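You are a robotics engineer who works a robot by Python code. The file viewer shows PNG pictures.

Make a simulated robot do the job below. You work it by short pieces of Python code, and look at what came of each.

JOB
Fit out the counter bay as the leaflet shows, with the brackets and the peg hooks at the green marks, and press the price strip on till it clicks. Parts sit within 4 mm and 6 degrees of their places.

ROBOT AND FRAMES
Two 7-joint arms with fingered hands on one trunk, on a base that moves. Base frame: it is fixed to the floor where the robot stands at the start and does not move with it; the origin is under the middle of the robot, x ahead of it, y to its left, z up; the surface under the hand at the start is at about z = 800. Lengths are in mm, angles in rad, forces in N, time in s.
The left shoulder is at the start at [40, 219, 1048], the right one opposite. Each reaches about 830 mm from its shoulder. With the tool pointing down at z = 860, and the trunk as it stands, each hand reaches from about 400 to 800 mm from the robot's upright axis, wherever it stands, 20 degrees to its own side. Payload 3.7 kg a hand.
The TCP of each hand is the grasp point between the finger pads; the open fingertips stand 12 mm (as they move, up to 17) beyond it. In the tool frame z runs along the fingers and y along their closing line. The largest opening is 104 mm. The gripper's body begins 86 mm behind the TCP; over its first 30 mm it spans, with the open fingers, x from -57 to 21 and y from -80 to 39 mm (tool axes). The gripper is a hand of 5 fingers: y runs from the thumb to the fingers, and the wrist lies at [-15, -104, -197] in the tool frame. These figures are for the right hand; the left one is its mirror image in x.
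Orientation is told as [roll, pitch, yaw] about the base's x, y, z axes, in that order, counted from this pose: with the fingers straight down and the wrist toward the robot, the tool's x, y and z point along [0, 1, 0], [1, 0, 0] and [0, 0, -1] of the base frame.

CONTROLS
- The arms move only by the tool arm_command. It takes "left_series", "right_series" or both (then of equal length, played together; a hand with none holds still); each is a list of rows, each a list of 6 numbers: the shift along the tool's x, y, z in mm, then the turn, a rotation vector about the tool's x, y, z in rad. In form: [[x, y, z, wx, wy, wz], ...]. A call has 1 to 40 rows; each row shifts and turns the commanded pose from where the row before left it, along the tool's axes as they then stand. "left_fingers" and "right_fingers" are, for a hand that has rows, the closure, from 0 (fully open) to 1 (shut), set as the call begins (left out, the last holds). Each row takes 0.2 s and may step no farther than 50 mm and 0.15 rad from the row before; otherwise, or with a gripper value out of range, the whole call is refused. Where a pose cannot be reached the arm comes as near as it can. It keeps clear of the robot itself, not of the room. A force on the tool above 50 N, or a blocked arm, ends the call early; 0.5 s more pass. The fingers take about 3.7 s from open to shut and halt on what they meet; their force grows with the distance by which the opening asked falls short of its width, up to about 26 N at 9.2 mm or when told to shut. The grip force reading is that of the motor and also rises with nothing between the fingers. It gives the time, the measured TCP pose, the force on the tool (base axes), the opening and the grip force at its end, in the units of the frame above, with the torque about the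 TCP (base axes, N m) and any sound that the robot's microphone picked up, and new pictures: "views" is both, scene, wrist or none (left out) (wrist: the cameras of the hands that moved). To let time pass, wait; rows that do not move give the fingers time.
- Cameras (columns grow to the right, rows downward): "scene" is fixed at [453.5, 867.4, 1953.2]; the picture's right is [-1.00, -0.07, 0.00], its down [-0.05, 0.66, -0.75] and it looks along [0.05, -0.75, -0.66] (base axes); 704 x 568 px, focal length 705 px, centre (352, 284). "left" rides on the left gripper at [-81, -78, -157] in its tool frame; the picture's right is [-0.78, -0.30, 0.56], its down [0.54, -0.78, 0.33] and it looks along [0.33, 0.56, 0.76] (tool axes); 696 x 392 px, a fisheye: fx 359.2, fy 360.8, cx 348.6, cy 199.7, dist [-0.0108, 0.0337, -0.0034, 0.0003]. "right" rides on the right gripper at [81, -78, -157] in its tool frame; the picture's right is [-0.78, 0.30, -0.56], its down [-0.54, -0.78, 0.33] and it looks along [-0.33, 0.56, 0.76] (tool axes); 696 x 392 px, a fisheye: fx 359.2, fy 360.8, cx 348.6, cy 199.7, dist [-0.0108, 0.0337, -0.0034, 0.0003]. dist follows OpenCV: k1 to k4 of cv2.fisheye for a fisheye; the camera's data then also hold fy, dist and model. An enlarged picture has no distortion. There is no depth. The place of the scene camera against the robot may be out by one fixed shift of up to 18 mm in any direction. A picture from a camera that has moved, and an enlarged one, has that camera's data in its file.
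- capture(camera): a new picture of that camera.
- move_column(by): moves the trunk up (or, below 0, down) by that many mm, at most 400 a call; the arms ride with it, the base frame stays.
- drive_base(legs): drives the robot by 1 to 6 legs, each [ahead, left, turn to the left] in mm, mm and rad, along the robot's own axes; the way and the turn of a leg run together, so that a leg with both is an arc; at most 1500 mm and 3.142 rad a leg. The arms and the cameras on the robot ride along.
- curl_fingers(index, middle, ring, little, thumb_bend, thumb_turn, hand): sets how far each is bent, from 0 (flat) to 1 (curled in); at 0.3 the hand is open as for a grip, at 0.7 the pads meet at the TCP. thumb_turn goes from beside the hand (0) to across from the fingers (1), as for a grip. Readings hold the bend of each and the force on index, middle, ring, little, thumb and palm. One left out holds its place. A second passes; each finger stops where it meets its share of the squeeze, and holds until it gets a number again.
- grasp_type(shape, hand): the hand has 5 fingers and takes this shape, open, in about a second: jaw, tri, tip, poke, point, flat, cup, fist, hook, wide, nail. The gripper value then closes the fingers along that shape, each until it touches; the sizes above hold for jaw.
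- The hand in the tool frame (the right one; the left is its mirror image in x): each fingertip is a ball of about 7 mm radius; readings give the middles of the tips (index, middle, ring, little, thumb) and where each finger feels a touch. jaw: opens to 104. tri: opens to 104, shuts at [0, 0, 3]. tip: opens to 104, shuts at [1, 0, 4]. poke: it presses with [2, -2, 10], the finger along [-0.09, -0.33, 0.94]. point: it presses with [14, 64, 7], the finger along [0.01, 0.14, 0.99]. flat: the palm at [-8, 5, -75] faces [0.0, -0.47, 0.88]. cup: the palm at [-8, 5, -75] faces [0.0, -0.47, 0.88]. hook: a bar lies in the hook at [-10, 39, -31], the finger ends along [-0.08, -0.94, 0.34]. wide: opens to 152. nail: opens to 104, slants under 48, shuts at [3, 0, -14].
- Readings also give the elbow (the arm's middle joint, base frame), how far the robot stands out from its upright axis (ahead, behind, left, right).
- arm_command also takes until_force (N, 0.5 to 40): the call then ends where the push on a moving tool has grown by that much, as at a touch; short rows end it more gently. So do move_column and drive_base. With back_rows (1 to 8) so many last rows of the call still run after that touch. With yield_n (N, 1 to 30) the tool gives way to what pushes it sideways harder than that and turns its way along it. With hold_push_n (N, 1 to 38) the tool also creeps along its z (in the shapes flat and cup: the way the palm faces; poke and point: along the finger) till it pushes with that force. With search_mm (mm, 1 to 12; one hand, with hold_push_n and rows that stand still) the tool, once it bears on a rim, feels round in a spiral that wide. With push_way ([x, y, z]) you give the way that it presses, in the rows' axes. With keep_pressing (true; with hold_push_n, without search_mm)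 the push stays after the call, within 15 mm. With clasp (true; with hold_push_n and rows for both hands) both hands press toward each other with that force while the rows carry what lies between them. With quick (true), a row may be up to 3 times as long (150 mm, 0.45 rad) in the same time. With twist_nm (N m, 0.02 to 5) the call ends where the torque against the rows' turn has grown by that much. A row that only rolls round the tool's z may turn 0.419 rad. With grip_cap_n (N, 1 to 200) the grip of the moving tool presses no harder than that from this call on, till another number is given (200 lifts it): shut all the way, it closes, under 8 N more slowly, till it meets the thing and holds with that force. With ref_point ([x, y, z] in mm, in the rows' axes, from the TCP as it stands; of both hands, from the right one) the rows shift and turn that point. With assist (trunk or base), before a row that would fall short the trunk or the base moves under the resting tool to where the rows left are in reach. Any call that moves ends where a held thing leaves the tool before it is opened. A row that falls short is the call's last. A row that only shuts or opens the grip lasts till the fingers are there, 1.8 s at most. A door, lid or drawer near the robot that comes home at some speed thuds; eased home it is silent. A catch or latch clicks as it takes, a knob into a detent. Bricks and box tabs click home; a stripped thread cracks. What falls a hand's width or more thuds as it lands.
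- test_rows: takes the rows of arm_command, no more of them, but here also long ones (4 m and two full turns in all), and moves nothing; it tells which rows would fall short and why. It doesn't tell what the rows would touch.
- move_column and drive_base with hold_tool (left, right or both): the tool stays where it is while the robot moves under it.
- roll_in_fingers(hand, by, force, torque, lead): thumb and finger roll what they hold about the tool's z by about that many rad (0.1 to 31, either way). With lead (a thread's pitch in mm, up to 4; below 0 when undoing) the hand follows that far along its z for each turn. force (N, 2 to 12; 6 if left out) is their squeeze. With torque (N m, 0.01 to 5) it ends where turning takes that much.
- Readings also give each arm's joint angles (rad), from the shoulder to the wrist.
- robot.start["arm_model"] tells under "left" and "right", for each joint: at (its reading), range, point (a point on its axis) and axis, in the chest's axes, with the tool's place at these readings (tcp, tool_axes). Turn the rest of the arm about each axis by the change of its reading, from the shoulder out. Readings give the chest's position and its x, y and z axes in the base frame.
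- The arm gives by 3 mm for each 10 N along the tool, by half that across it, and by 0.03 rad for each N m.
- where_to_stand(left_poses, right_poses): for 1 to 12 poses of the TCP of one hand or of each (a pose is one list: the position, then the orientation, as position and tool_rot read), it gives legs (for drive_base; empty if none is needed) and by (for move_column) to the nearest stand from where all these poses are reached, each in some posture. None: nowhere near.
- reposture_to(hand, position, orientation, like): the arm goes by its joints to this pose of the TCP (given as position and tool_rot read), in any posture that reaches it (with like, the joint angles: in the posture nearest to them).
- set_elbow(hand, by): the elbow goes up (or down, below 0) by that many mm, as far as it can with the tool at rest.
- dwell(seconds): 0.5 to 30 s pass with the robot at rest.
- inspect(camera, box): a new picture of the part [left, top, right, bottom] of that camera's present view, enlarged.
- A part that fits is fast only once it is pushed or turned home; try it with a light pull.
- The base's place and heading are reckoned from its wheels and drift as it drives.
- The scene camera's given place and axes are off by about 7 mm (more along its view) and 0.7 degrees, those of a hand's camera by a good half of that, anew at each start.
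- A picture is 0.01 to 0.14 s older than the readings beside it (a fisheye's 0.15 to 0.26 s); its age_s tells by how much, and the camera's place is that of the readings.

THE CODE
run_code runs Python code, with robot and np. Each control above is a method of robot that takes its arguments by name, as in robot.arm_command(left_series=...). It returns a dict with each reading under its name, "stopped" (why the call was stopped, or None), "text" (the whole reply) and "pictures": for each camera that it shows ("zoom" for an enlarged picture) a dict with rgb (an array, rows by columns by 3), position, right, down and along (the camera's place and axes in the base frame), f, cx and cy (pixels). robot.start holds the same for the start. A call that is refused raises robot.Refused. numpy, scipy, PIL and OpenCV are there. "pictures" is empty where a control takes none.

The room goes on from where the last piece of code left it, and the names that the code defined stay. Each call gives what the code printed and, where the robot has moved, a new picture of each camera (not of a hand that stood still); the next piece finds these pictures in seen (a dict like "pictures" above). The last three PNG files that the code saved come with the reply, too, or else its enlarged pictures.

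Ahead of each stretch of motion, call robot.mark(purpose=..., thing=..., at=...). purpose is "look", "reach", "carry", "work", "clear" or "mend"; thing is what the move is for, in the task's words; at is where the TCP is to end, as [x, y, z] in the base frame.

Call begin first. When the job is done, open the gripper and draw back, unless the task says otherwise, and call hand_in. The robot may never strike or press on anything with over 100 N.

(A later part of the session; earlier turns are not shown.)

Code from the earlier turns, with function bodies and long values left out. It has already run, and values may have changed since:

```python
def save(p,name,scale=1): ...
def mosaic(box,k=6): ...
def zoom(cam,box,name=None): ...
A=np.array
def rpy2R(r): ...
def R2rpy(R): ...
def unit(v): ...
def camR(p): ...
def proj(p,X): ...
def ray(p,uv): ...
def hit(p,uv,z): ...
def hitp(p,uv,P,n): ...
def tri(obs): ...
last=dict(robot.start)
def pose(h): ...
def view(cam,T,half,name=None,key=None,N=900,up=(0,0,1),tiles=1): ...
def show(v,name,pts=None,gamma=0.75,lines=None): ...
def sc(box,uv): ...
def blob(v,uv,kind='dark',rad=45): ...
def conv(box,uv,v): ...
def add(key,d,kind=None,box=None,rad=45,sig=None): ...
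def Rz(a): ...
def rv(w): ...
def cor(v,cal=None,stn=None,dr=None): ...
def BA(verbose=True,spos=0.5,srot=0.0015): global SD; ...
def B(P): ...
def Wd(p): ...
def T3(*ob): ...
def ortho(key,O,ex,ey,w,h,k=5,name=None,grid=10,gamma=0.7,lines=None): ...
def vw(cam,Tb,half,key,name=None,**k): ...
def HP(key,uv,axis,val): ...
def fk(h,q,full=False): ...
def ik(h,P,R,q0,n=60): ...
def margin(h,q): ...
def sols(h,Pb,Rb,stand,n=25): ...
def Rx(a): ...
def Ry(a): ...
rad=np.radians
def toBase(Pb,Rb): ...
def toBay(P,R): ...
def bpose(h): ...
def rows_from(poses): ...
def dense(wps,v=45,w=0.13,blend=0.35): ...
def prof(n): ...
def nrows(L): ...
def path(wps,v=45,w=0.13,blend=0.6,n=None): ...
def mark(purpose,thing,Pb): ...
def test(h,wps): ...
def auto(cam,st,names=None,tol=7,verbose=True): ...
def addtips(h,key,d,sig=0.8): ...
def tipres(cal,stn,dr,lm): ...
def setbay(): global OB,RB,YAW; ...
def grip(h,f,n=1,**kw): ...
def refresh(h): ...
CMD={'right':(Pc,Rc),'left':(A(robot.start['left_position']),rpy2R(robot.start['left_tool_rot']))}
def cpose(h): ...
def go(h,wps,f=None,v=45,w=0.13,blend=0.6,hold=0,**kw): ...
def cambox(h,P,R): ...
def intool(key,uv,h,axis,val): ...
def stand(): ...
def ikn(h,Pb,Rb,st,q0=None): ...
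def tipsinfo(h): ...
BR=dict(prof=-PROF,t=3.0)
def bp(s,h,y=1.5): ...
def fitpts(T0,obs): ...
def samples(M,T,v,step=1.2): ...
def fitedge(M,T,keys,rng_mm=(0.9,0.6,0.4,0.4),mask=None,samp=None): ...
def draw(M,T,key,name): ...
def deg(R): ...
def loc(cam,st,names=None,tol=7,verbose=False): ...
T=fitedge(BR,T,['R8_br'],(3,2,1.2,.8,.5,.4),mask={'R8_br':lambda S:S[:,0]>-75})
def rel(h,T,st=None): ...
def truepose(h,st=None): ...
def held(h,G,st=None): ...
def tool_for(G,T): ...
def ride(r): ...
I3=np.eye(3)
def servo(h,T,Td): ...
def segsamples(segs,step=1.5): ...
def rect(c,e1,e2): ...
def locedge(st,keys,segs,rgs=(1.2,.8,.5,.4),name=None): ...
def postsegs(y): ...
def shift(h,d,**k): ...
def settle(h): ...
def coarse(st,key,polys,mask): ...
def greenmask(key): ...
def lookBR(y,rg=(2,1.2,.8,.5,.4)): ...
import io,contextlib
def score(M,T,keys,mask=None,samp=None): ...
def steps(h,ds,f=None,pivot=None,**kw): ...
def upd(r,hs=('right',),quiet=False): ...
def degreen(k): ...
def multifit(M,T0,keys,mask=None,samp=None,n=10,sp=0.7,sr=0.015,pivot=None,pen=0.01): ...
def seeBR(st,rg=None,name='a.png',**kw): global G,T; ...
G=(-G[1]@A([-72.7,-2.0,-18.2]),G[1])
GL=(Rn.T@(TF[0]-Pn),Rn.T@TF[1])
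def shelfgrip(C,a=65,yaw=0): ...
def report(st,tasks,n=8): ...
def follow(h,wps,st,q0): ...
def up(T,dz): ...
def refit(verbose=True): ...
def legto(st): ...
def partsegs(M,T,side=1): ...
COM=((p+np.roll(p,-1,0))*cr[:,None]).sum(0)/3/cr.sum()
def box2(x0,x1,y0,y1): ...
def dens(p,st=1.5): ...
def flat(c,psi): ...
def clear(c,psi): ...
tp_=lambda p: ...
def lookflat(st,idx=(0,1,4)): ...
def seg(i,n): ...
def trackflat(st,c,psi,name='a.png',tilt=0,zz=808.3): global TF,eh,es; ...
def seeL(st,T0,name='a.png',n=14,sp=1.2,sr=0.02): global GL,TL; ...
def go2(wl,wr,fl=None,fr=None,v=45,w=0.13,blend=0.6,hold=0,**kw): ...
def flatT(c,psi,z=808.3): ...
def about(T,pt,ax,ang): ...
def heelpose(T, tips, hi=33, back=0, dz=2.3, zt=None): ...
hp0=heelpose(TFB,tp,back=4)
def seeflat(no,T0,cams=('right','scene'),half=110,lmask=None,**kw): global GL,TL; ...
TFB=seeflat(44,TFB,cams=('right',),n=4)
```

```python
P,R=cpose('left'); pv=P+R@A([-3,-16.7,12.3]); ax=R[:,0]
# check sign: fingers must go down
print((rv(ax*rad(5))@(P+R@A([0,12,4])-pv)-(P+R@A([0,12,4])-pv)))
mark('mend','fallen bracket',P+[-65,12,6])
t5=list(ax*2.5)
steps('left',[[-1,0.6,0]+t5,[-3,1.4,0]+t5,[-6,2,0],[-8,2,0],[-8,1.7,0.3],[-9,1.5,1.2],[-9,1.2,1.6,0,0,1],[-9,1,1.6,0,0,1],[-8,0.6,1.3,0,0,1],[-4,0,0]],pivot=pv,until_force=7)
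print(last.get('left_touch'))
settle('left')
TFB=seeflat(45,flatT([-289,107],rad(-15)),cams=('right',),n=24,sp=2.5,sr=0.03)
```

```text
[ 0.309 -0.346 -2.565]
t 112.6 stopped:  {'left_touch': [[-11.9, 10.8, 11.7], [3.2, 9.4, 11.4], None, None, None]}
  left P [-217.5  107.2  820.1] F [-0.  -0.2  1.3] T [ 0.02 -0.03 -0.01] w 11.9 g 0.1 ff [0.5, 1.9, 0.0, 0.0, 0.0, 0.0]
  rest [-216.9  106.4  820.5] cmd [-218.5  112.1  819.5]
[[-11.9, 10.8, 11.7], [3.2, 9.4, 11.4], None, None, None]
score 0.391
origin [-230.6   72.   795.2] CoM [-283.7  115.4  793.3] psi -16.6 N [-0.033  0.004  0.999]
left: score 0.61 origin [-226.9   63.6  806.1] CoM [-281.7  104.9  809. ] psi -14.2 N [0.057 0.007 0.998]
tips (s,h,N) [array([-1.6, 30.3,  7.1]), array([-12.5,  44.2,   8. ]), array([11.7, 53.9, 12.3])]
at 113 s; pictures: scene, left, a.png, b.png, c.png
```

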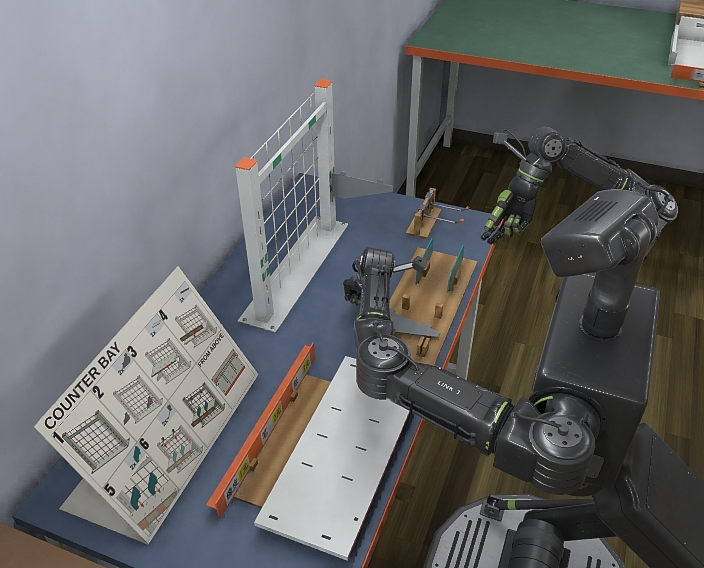

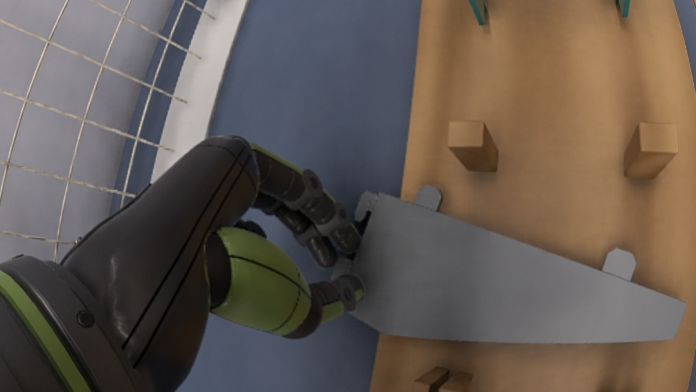

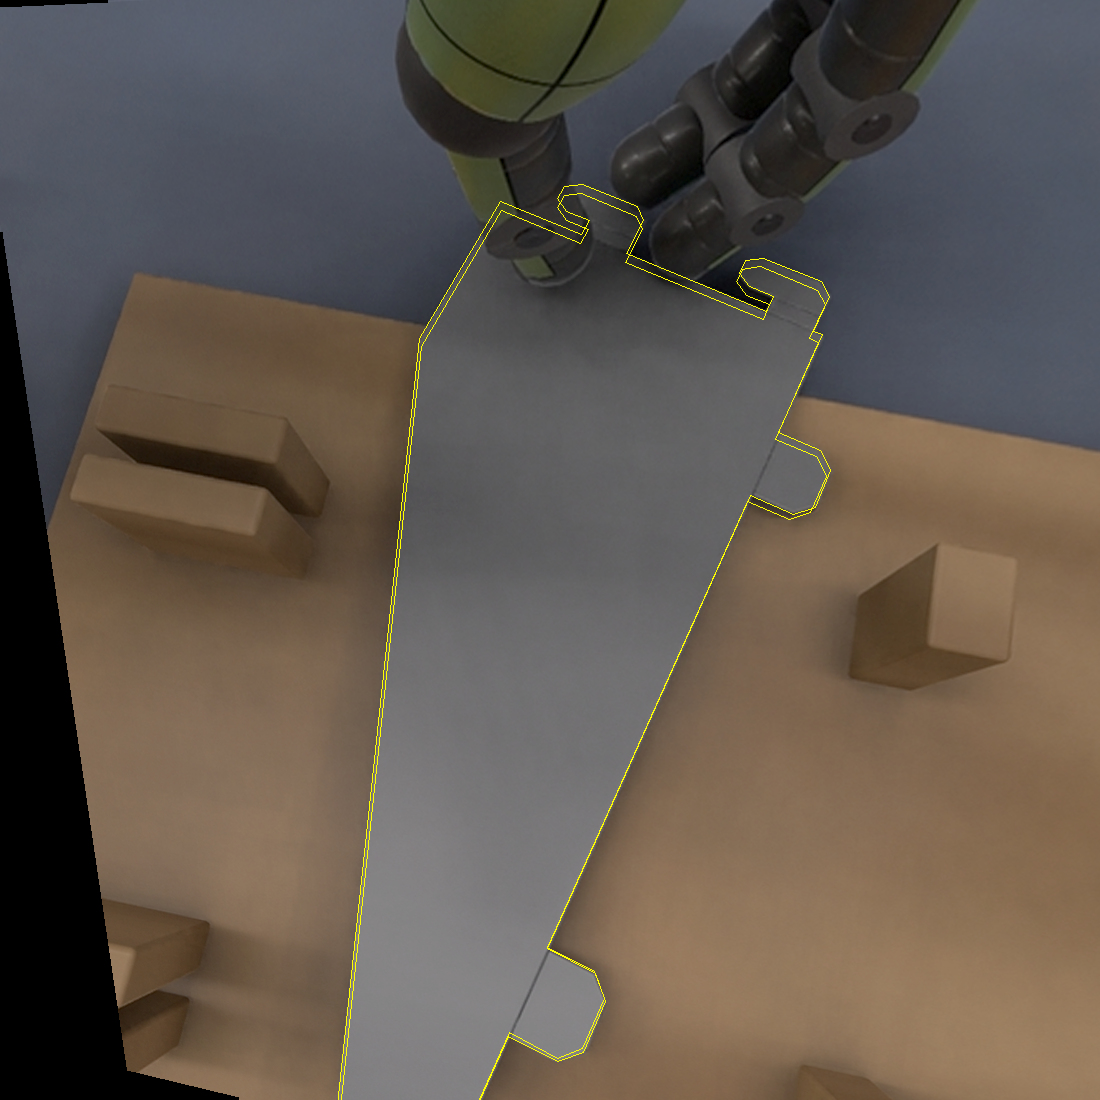

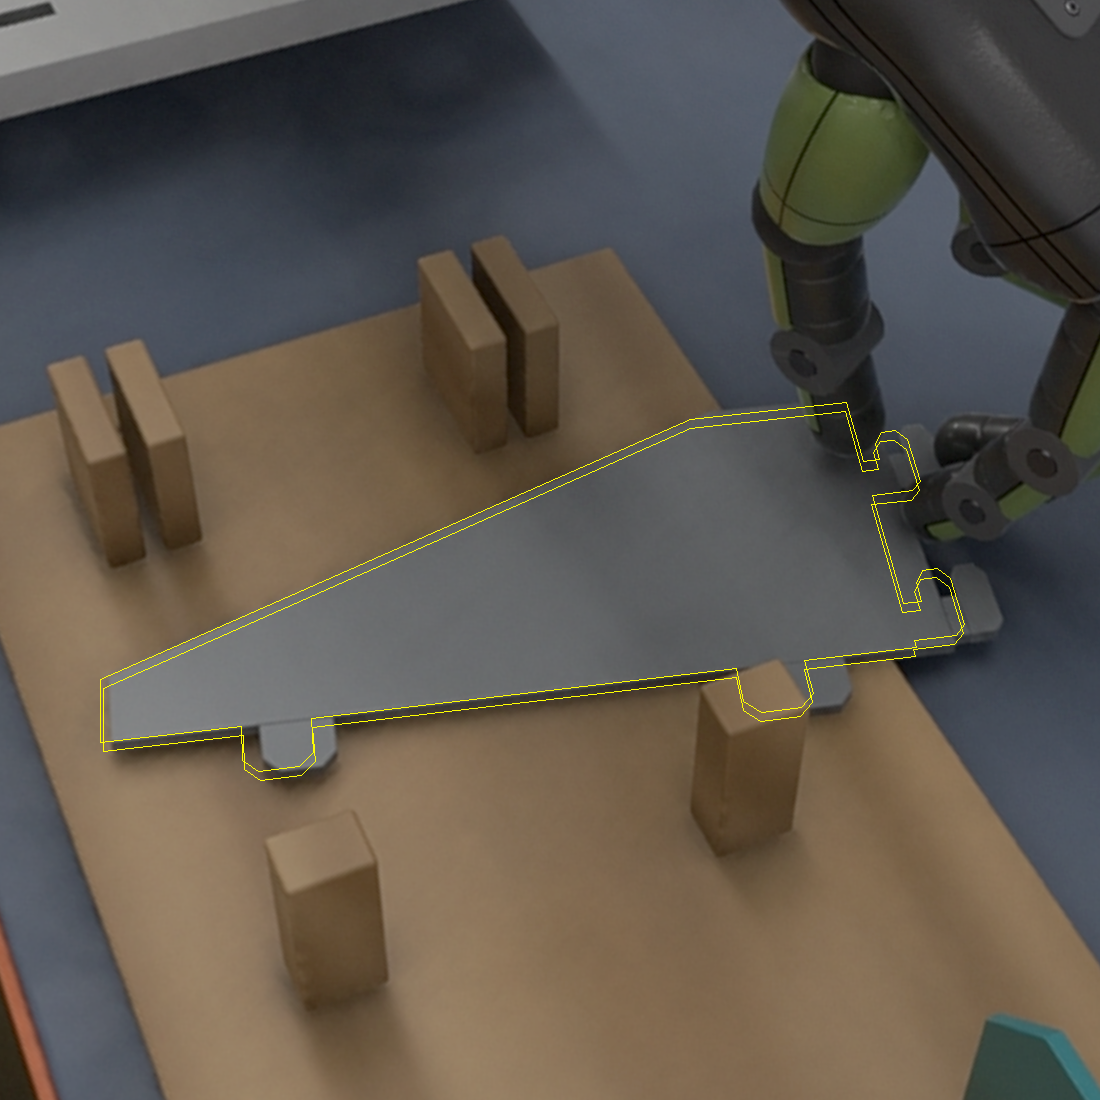

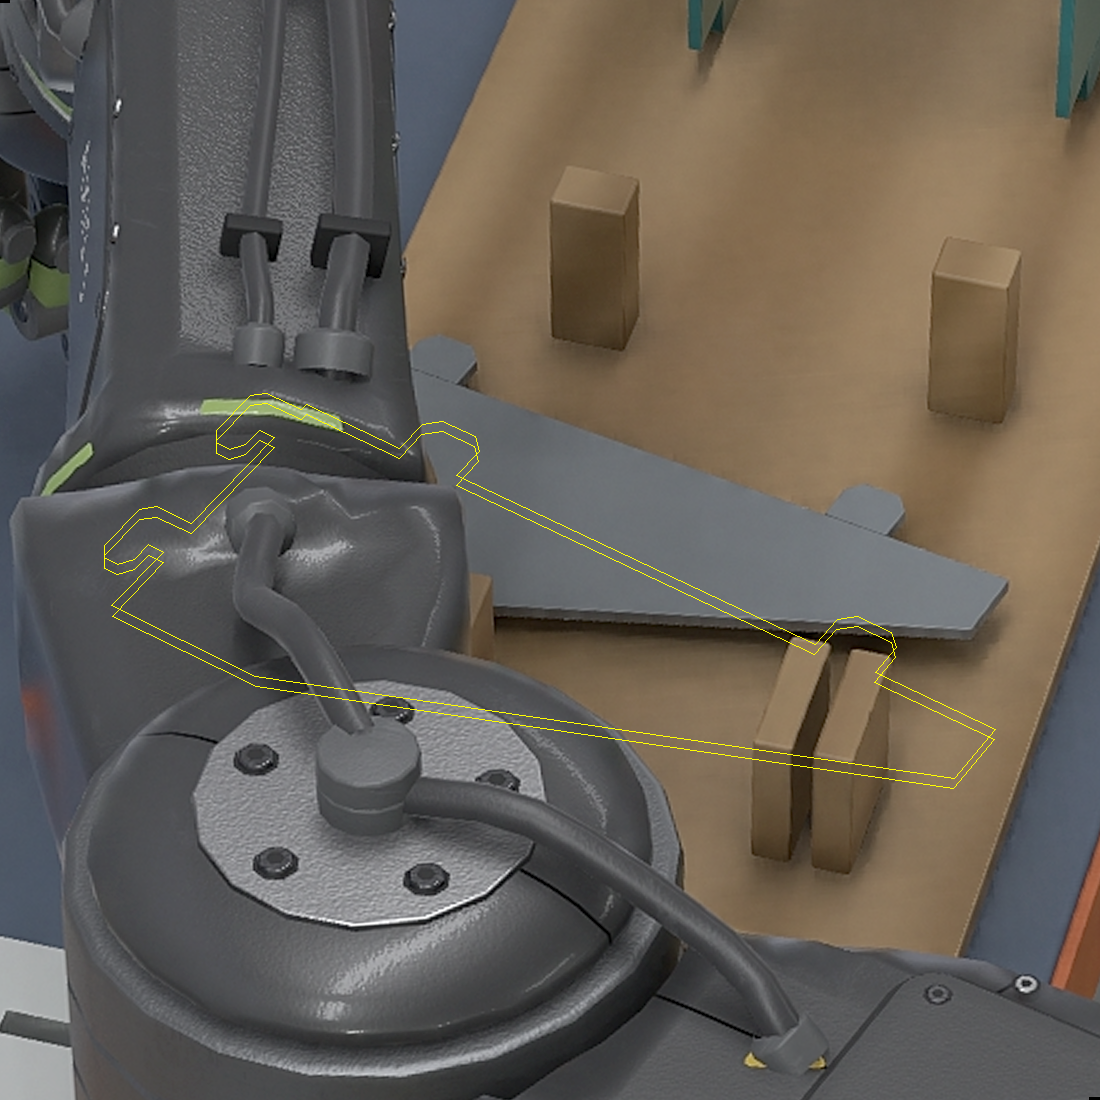

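```python
P,R=cpose('left'); mark('mend','fallen bracket',P+[-50,1,1.5])
steps('left',[[-4,0.3,0.7],[-8,0.4,0.7],[-9,0.3,0.2],[-9,0,0],[-9,0,0],[-7,0,0],[-4,0,0]],until_force=5)
settle('left')
def seeL2(no,T0,name='a.png',mask=None,half=100,ctr=(50,30),n=16,sp=1.2,sr=0.02):
    global TL,GL
    k='L%d_br'%no; vw('left',T0[0]+T0[1]@bp(*ctr),half,k,None,N=1100); mk=None if mask is None else {k:mask}
    pv=T0[0]+T0[1]@bp(0,35); cand=[]
    for dx in np.arange(-4,10.1,1):
        for dy in np.arange(-4,4.1,1):
            for a in np.arange(-8,8.1,1):
                Q=Rz(rad(a)); Ti=(pv+Q@(T0[0]-pv)+[dx,dy,0],Q@T0[1]); cand.append((score(BR,Ti,[k],mk),Ti))
    cand.sort(key=lambda c:-c[0]); best=None
    for s,Ti in cand[:5]:
        with contextlib.redirect_stdout(io.StringIO()): Ti=multifit(BR,Ti,[k],mk,n=5,pivot=Ti[0]+Ti[1]@bp(*COM),pen=0.002)
        s=score(BR,Ti,[k],mk)
        if best is None or s>best[0]: best=(s,Ti)
    TL=best[1]; GL=rel('left',TL)
    print('left: score %.2f'%best[0],'origin',TL[0].round(1),'CoM',(TL[0]+TL[1]@bp(*COM,0)).round(1),'psi',np.degrees(np.arctan2(TL[1][1,0],TL[1][0,0])).round(1),'N',TL[1][:,1])
    print('tips (s,h,N)',[((GL[1].T@(A(last['left_fingertips'][i])-GL[0]))[[0,2,1]]*[-1,-1,1]).round(1) for i in(0,1,4)]); draw(BR,TL,k,name)
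seeL2(46,flatT([-331.7,106],rad(-14)))
vw('right',[-280,105,810],80,'R46_br','b.png',N=900);
```

```text
t 115.5 stopped:  {'left_touch': [[-13.7, 12.8, 11.8], [10.2, 10.2, 12.3], None, None, None]}
  left P [-266.4  106.8  822.4] F [2.8 0.4 5.9] T [-0.03 -0.13  0.06] w 9.4 g 0.0 ff [1.9, 5.5, 0.1, 0.1, 0.0, 0.0]
  rest [-266.7  107.6  824.6] cmd [-268.5  113.1  821.1]
left: score 0.62 origin [-279.6   68.2  810.3] CoM [-325.8  119.   809.7] psi -25.0 N [0.    0.012 1.   ]
tips (s,h,N) [array([-2.5, 28.3,  7.8]), array([-8.8, 43.2,  8.7]), array([16.5, 48.2, 14.2])]
at 115 s; pictures: scene, left, a.png, b.png
```

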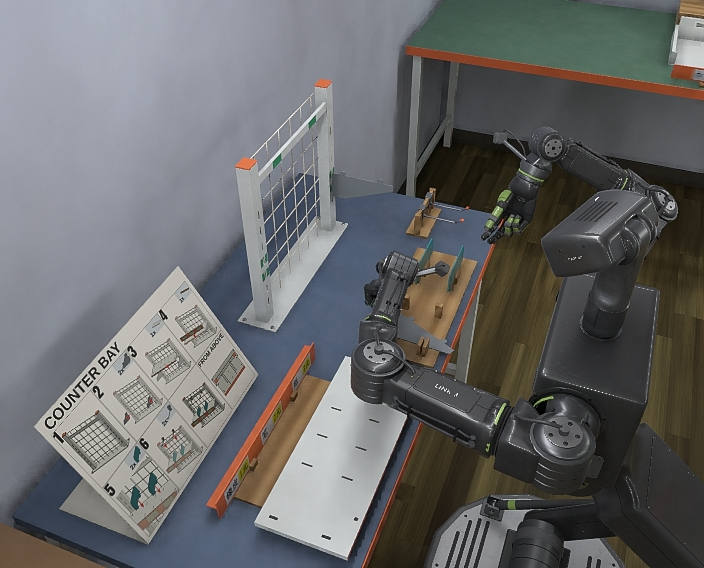

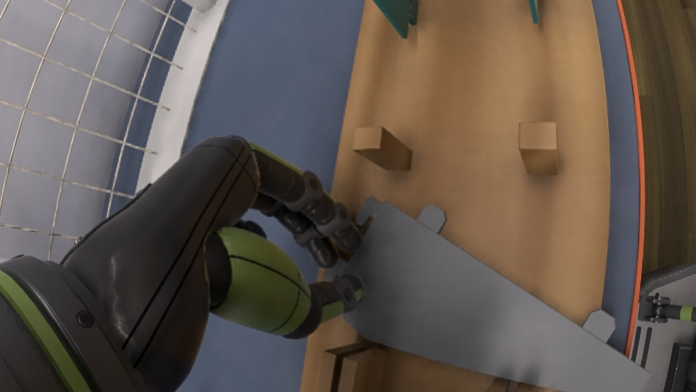

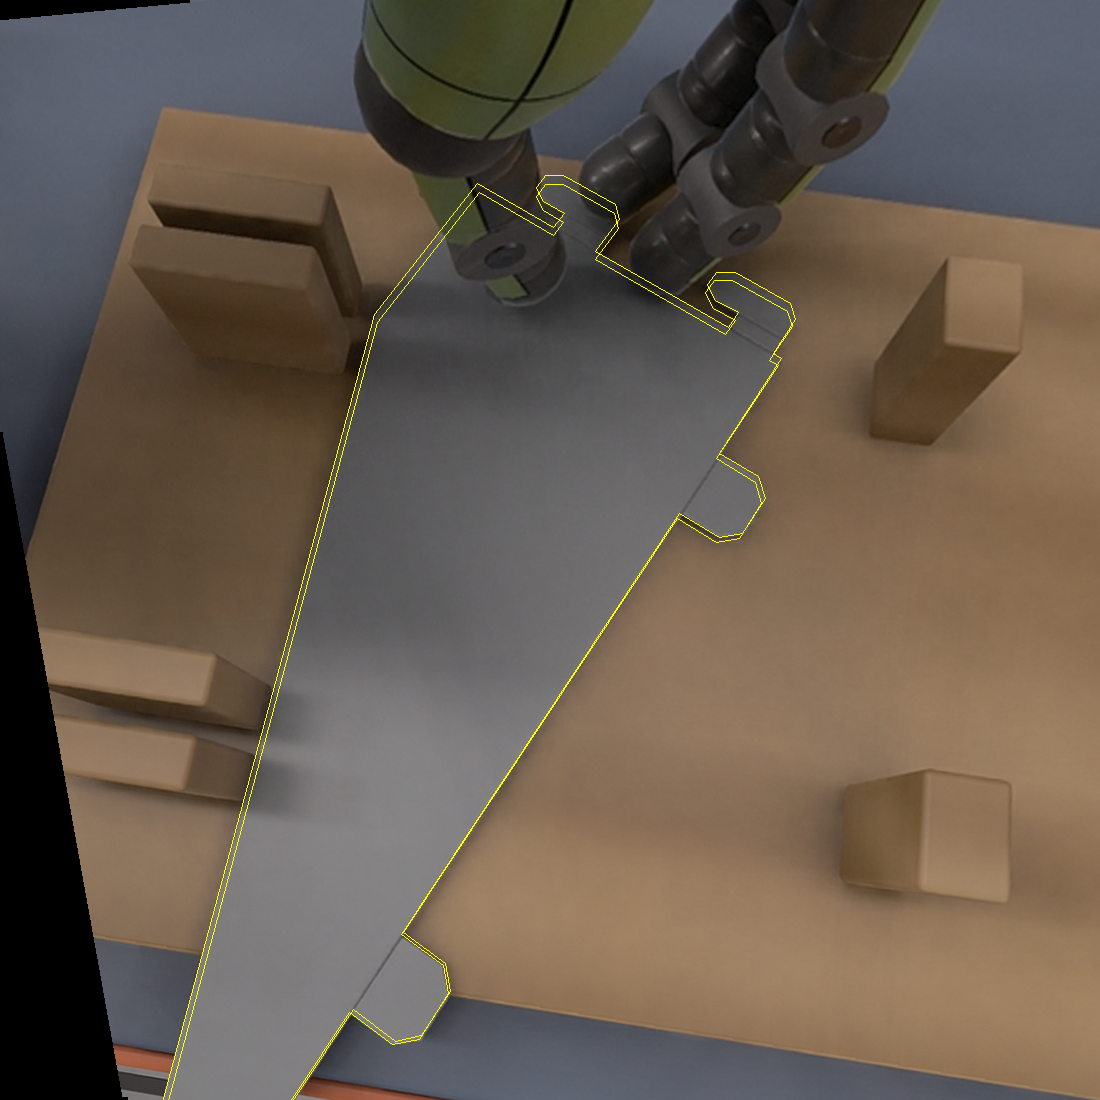

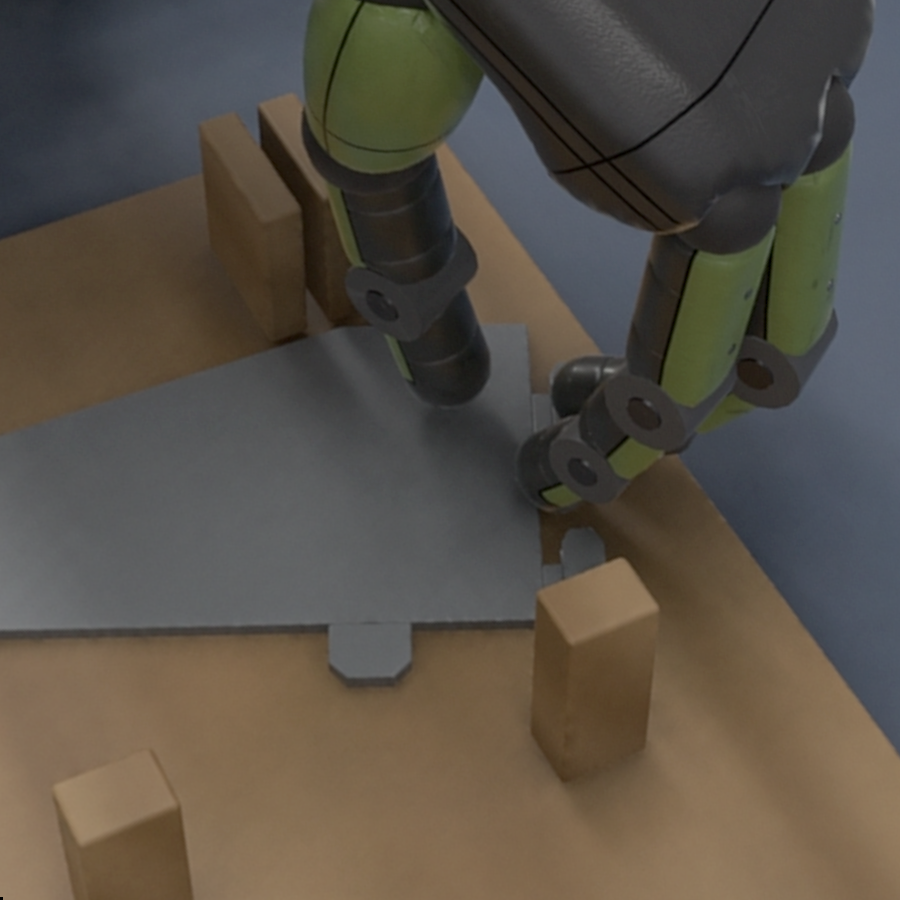

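```python
P,R=cpose('left'); pv=P+R@A([-12,12,11.8]); es_=-TL[1][:,0]; eh_=-TL[1][:,2]
w=-eh_*6 - es_*1.5
for i in (0,1,4):
    p=P+R@A(last['left_fingertips'][i]); print((rv(rad(w))@(p-pv)-(p-pv)).round(2))
mark('mend','fallen bracket',P+[-55,1,0])
steps('left',[[0,0,0.4]+list(w/2),[-2,0,0.4]+list(w/2)],pivot=pv)
steps('left',[[-5,0.2,0],[-8,0.3,0],[-9,0.3,0],[-10,0.2,0],[-9,0,0],[-8,0,0],[-4,0,0]],hold_push_n=2.5)
settle('left')
seeL2(47,flatT([-380,120],rad(-25)),ctr=(60,30))
vw('right',[-340,105,810],80,'R47_br','b.png',N=900);
```

```text
[-0.76  0.15  0.42]
[-0.9   0.19  1.47]
[-1.36  0.25 -1.07]
t 116.5 stopped:  {'left_touch': [[-14.1, 11.6, 10.8], [4.6, 11.8, 12.0], None, None, None]}
  left P [-272.3  106.6  822.7] F [ 2.5 -1.2  4.3] T [-0.04 -0.12  0.  ] w 11.9 g 0.0 ff [2.5, 4.5, 0.0, 0.1, 0.0, 0.1]
  rest [-270.6  107.4  822.8] cmd [-271.9  113.4  821.9]
t 118.4 stopped:  {'left_touch': [[-12.0, 11.7, 11.0], [5.4, 9.0, 11.7], None, None, None]}
  left P [-323.9  108.5  821.6] F [1.5 0.7 4.3] T [-0.03 -0.06  0.01] w 9.7 g 0.1 ff [3.5, 2.5, 0.0, 0.1, 0.0, 0.0]
  rest [-323.6  109.8  822. ] cmd [-323.6  109.8  822. ]
left: score 0.58 origin [-334.9   71.7  808.7] CoM [-382.9  120.8  808.5] psi -23.0 N [0.    0.003 1.   ]
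tips (s,h,N) [array([-1.9, 26.7,  7.9]), array([-10.1,  42.8,   9.9]), array([15.7, 47. , 11.7])]
at 118 s; pictures: scene, left, a.png, b.png
```

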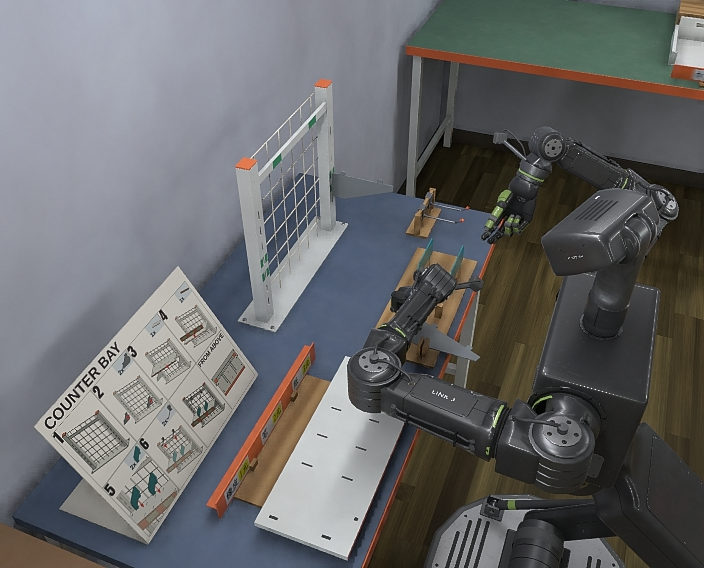

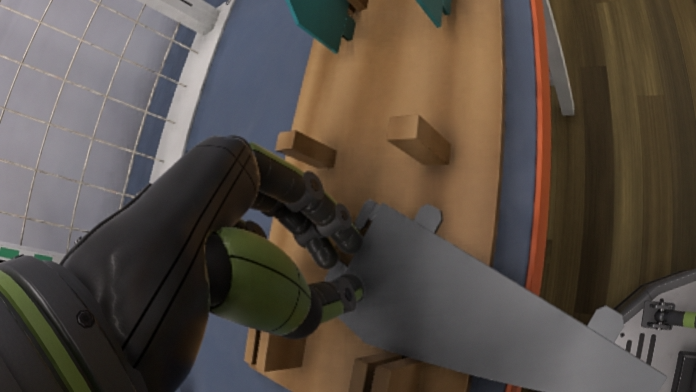

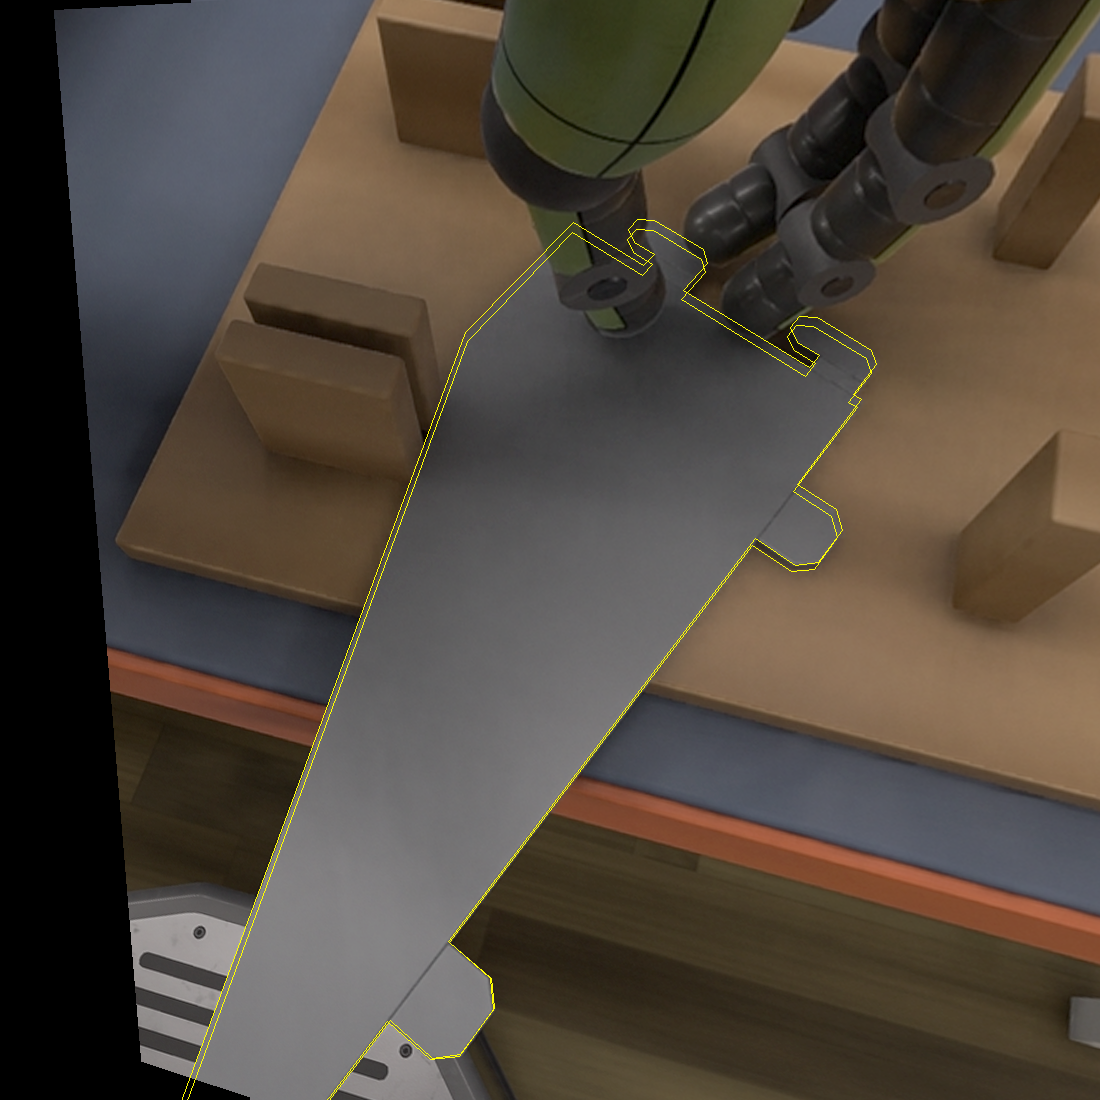

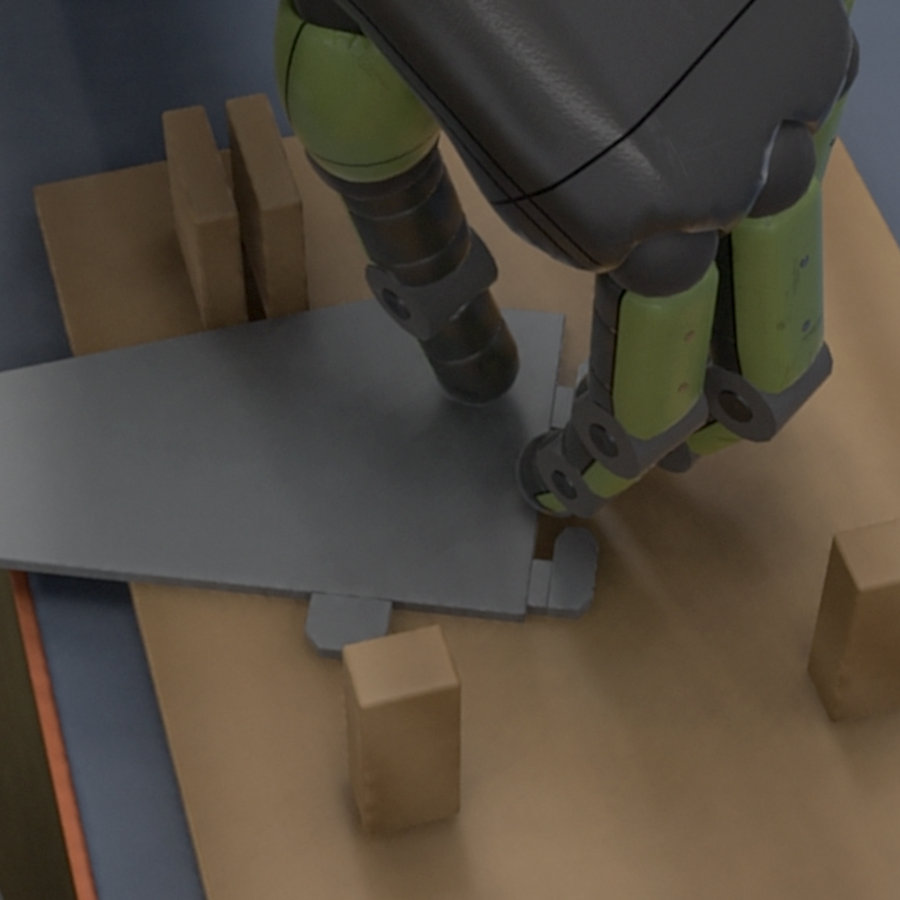

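```python
GR=(A([74,-1.6,-19.]),np.diag([1.,-1,-1]))
TE=(A([-382,71.7,808.3]),flatT([0,0],rad(-23))[1]); ge=tool_for(GR,TE); print(ge)
pre=(ge[0]-ge[1][:,2]*75,ge[1]); near=(ge[0]-ge[1][:,2]*12,ge[1])
test('right',[up(pre,50),pre,ge])
gi=tool_for(GR,([-25,190,990.8],I3)); print(gi)
for o in follow('right',[up(pre,50),pre,ge],stand(),last['right_joint angles']): print(o)
```

```text
(array([-442.693,  118.104,  806.7  ]), array([[ 0.921,  0.   ,  0.391],
       [-0.391,  0.   ,  0.921],
       [ 0.   , -1.   ,  0.   ]]))
every row is in reach
right fingertips at the last pose, as now bent (base frame): [[301.0, -253.0, 786.0], [288.0, -242.0, 785.0], [237.0, -275.0, 816.0], [225.0, -273.0, 817.0], [294.0, -248.0, 834.0]]
(array([-99. , 188.4, 971.8]), array([[ 1.,  0.,  0.],
       [ 0., -1.,  0.],
       [ 0.,  0., -1.]]))
(np.float64(3.140246384960438e-06), np.float64(0.0967817645478748), array([ 1.53 ,  2.142, -1.976,  2.416,  2.214, -0.821,  1.761]), array([-832.509, -195.007, 1054.694]))
(np.float64(5.57741301239846e-06), np.float64(0.17878471750960356), array([ 1.438,  2.023, -2.122,  2.334,  2.27 , -0.641,  1.555]), array([-799.9  , -211.072, 1062.227]))
(np.float64(2.0158257006471876e-05), np.float64(0.06420534326337135), array([ 1.096,  1.737, -1.861,  2.449,  2.027, -0.288,  1.926]), array([-708.832, -234.575, 1066.452]))
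at 118 s; pictures: scene
```

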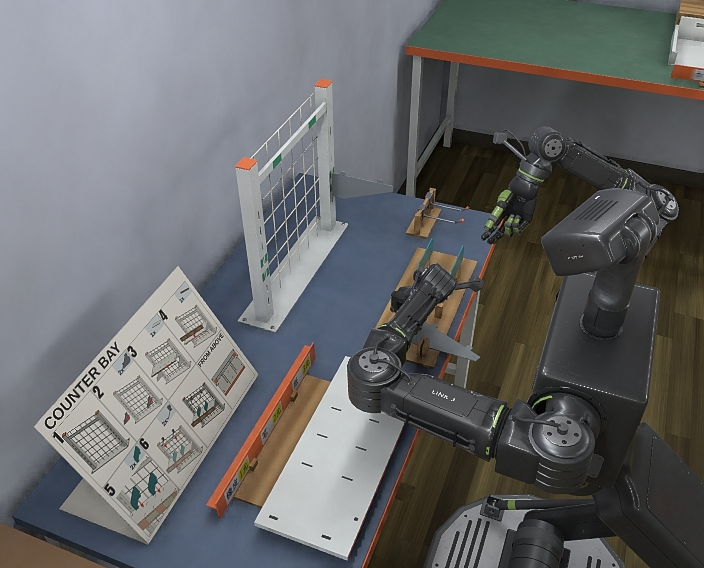

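```python
mark('reach','bracket',ge[0])
go('right',[up(pre,50),pre,near])
settle('right'); settle('left')
def seeR(no,T0,name='a.png',mask=None,half=90,ctr=(60,30),rg=5,ra=4):
    global T,G
    k='R%d_br'%no; vw('right',T0[0]+T0[1]@bp(*ctr),half,k,None,N=1100); mk=None if mask is None else {k:mask}
    pv=T0[0]+T0[1]@bp(*ctr); cand=[]
    for dx in np.arange(-rg,rg+.1,1):
        for dy in np.arange(-rg,rg+.1,1):
            for a in np.arange(-ra,ra+.1,1):
                Q=rv(T0[1][:,1]*rad(a)); Ti=(pv+Q@(T0[0]-pv)+T0[1]@[dx,0,dy],Q@T0[1]); cand.append((score(BR,Ti,[k],mk),Ti))
    cand.sort(key=lambda c:-c[0]); best=None
    for s,Ti in cand[:5]:
        with contextlib.redirect_stdout(io.StringIO()): Ti=multifit(BR,Ti,[k],mk,n=6,pivot=pv,pen=0.002)
        s=score(BR,Ti,[k],mk)
        if best is None or s>best[0]: best=(s,Ti)
    T=best[1]; G=rel('right',T)
    print('right: score %.2f'%best[0],'origin',T[0].round(1),'psi',np.degrees(np.arctan2(T[1][1,0],T[1][0,0])).round(1),'N',T[1][:,1],'G',G[0],deg(GR[1].T@G[1]))
    print('tips (s,h,N)',[((G[1].T@(A(last['right_fingertips'][i])-G[0]))[[0,2,1]]*[-1,-1,1]).round(1) for i in(0,1,4)]); draw(BR,T,k,name)
seeR(48,TL,mask=lambda S:S[:,0]>-80)
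```

```text
t 120.5 stopped:  {'left_touch': [[-12.0, 11.1, 10.1], [5.3, 9.1, 11.6], None, None, None]}
  right P [-447.7  105.4  810.5] F [-0.8 -0.1 -0.7] T [-0.01  0.01  0.  ] w 33.0 g 0.0 ff [0.1, 0.0, 0.1, 0.0, 0.0, 0.0]
  rows 8 rest [-449.7  106.3  808.9] err [-2.4 -0.8  2.2] [3. 1. 3.]
right: score 0.46 origin [-339.5   71.9  807.9] psi -22.6 N [0.006 0.001 1.   ] G [115.009   0.731  11.034] [-0.33  0.23 -0.15]
tips (s,h,N) [array([105.7,  -5.8, -22.6]), array([123. ,  -6.1, -23.6]), array([114.9,  -7.4,  25.4])]
at 120 s; pictures: scene, right, a.png
```

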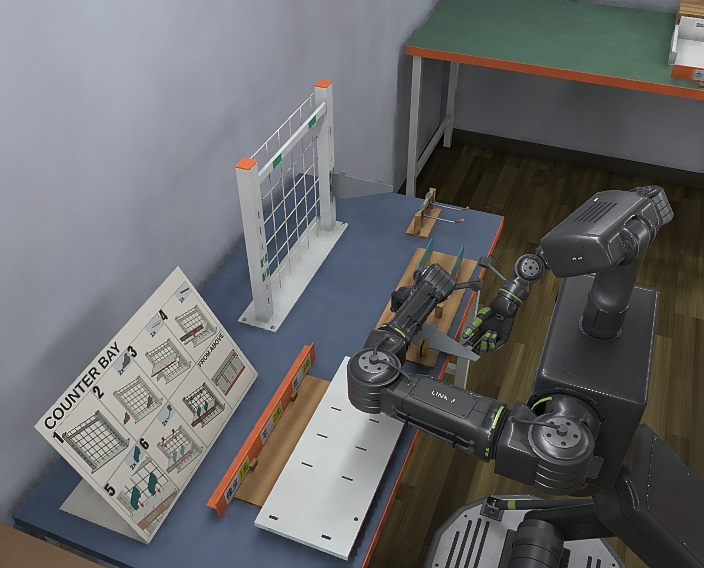

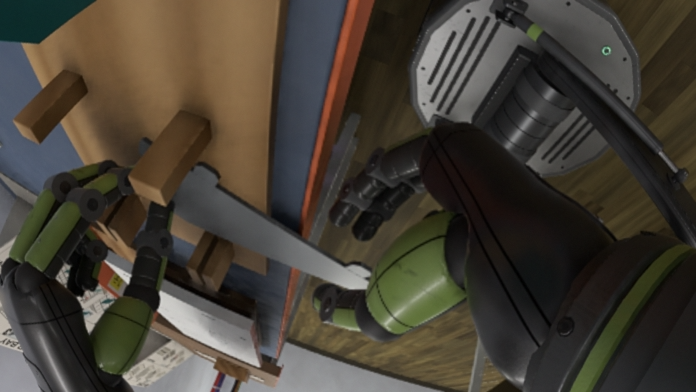

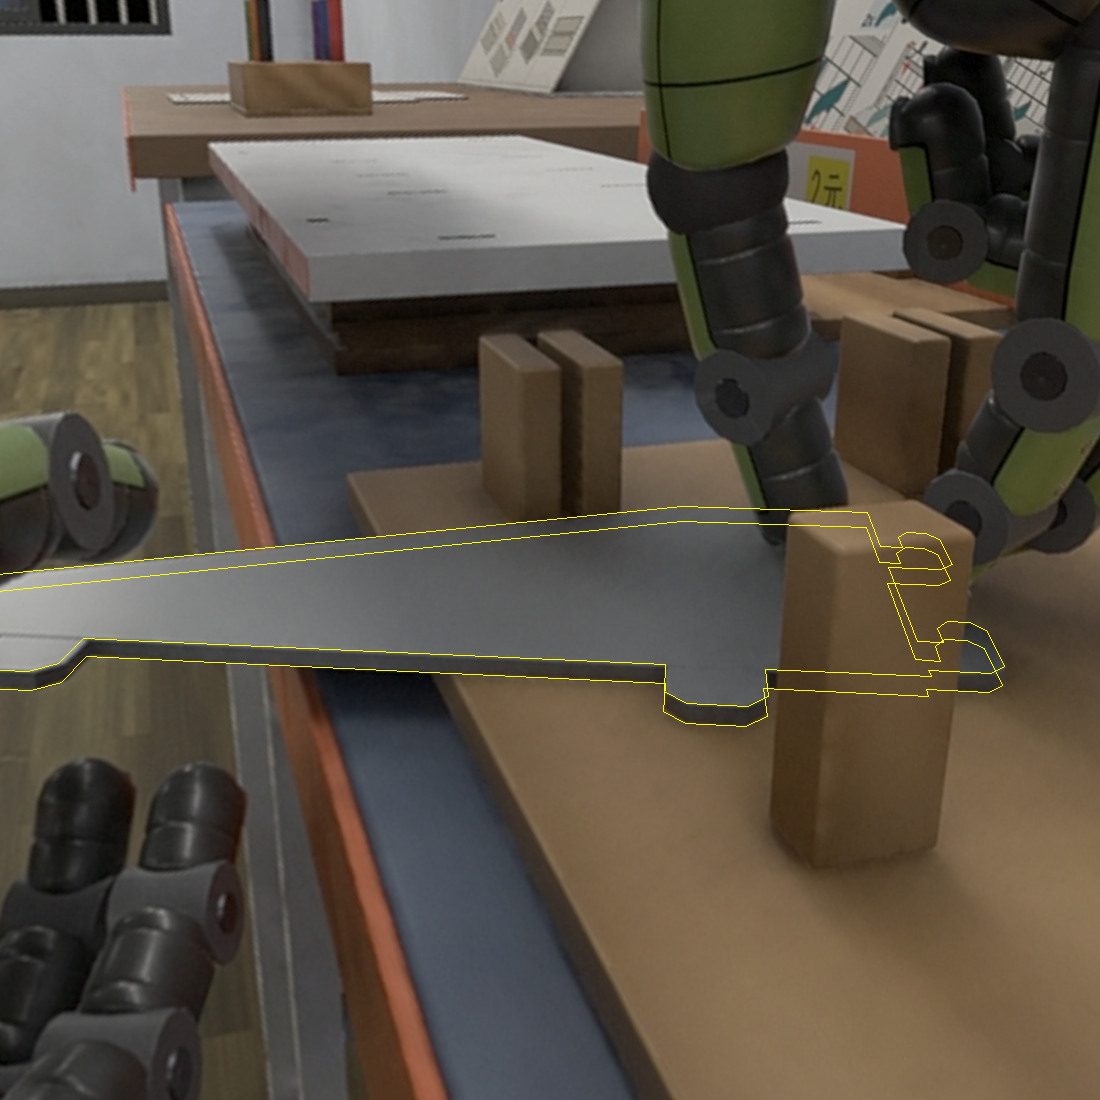

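```python
print([HP('R48_br',u,'z',800.7) for u in [(440,1100),(313,690),(415,1100),(305,700)]], [HP('R48_br',u,'z',806.7) for u in [(640,1050),(435,680)]])
P,R=cpose('left'); mark('mend','fallen bracket',P+[-45,0,0])
steps('left',[[-4,0,0],[-7,0,0],[-8,0,0],[-8,0,0],[-8,0,0],[-6,0,0],[-4,0,0]],hold_push_n=3.5)
settle('left'); settle('right')
seeR(49,(T[0]+[-45,0,0],T[1]),mask=lambda S:S[:,0]>-65,ctr=(40,30),half=75)
seeL2(49,(TL[0]+[-45,0,0],TL[1]),name='b.png',ctr=(60,30))
```

```text
[array([-420.602,   23.724,  800.7  ]), array([-420.962,  110.983,  800.7  ]), array([-422.821,   24.406,  800.7  ]), array([-422.534,  108.045,  800.7  ])] [array([-403.06 ,   18.113,  806.7  ]), array([-404.9  ,   97.001,  806.7  ])]
t 122.4 stopped:  {'left_touch': [[-11.8, 9.6, 9.5], [4.6, 9.3, 11.3], None, None, None]}
  left P [-369.   108.7  821.1] F [ 2.1 -0.7  4.4] T [-0.01 -0.03  0.02] w 9.7 g 0.0 ff [3.7, 2.3, 0.1, 0.0, 0.2, 0.0]
  rest [-369.3  109.7  822.3] cmd [-369.3  109.7  822.3]
right: score 0.54 origin [-385.5   73.5  807.3] psi -29.8 N [ 0.001 -0.002  1.   ] G [72.033  1.404 -5.065] [ 0.01 -6.98  0.06]
tips (s,h,N) [array([ 63.5,   2.1, -21.5]), array([ 80.6,  -0.4, -22.5]), array([72.3, -0.4, 26.5])]
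left: score 0.62 origin [-382.6   73.1  809.6] CoM [-424.2  127.6  809.2] psi -29.9 N [0.001 0.008 1.   ]
tips (s,h,N) [array([-1. , 26.4,  7.4]), array([-6.3, 43. ,  9.4]), array([18.9, 44.4, 11.4])]
at 122 s; pictures: scene, right, left, a.png, b.png
```

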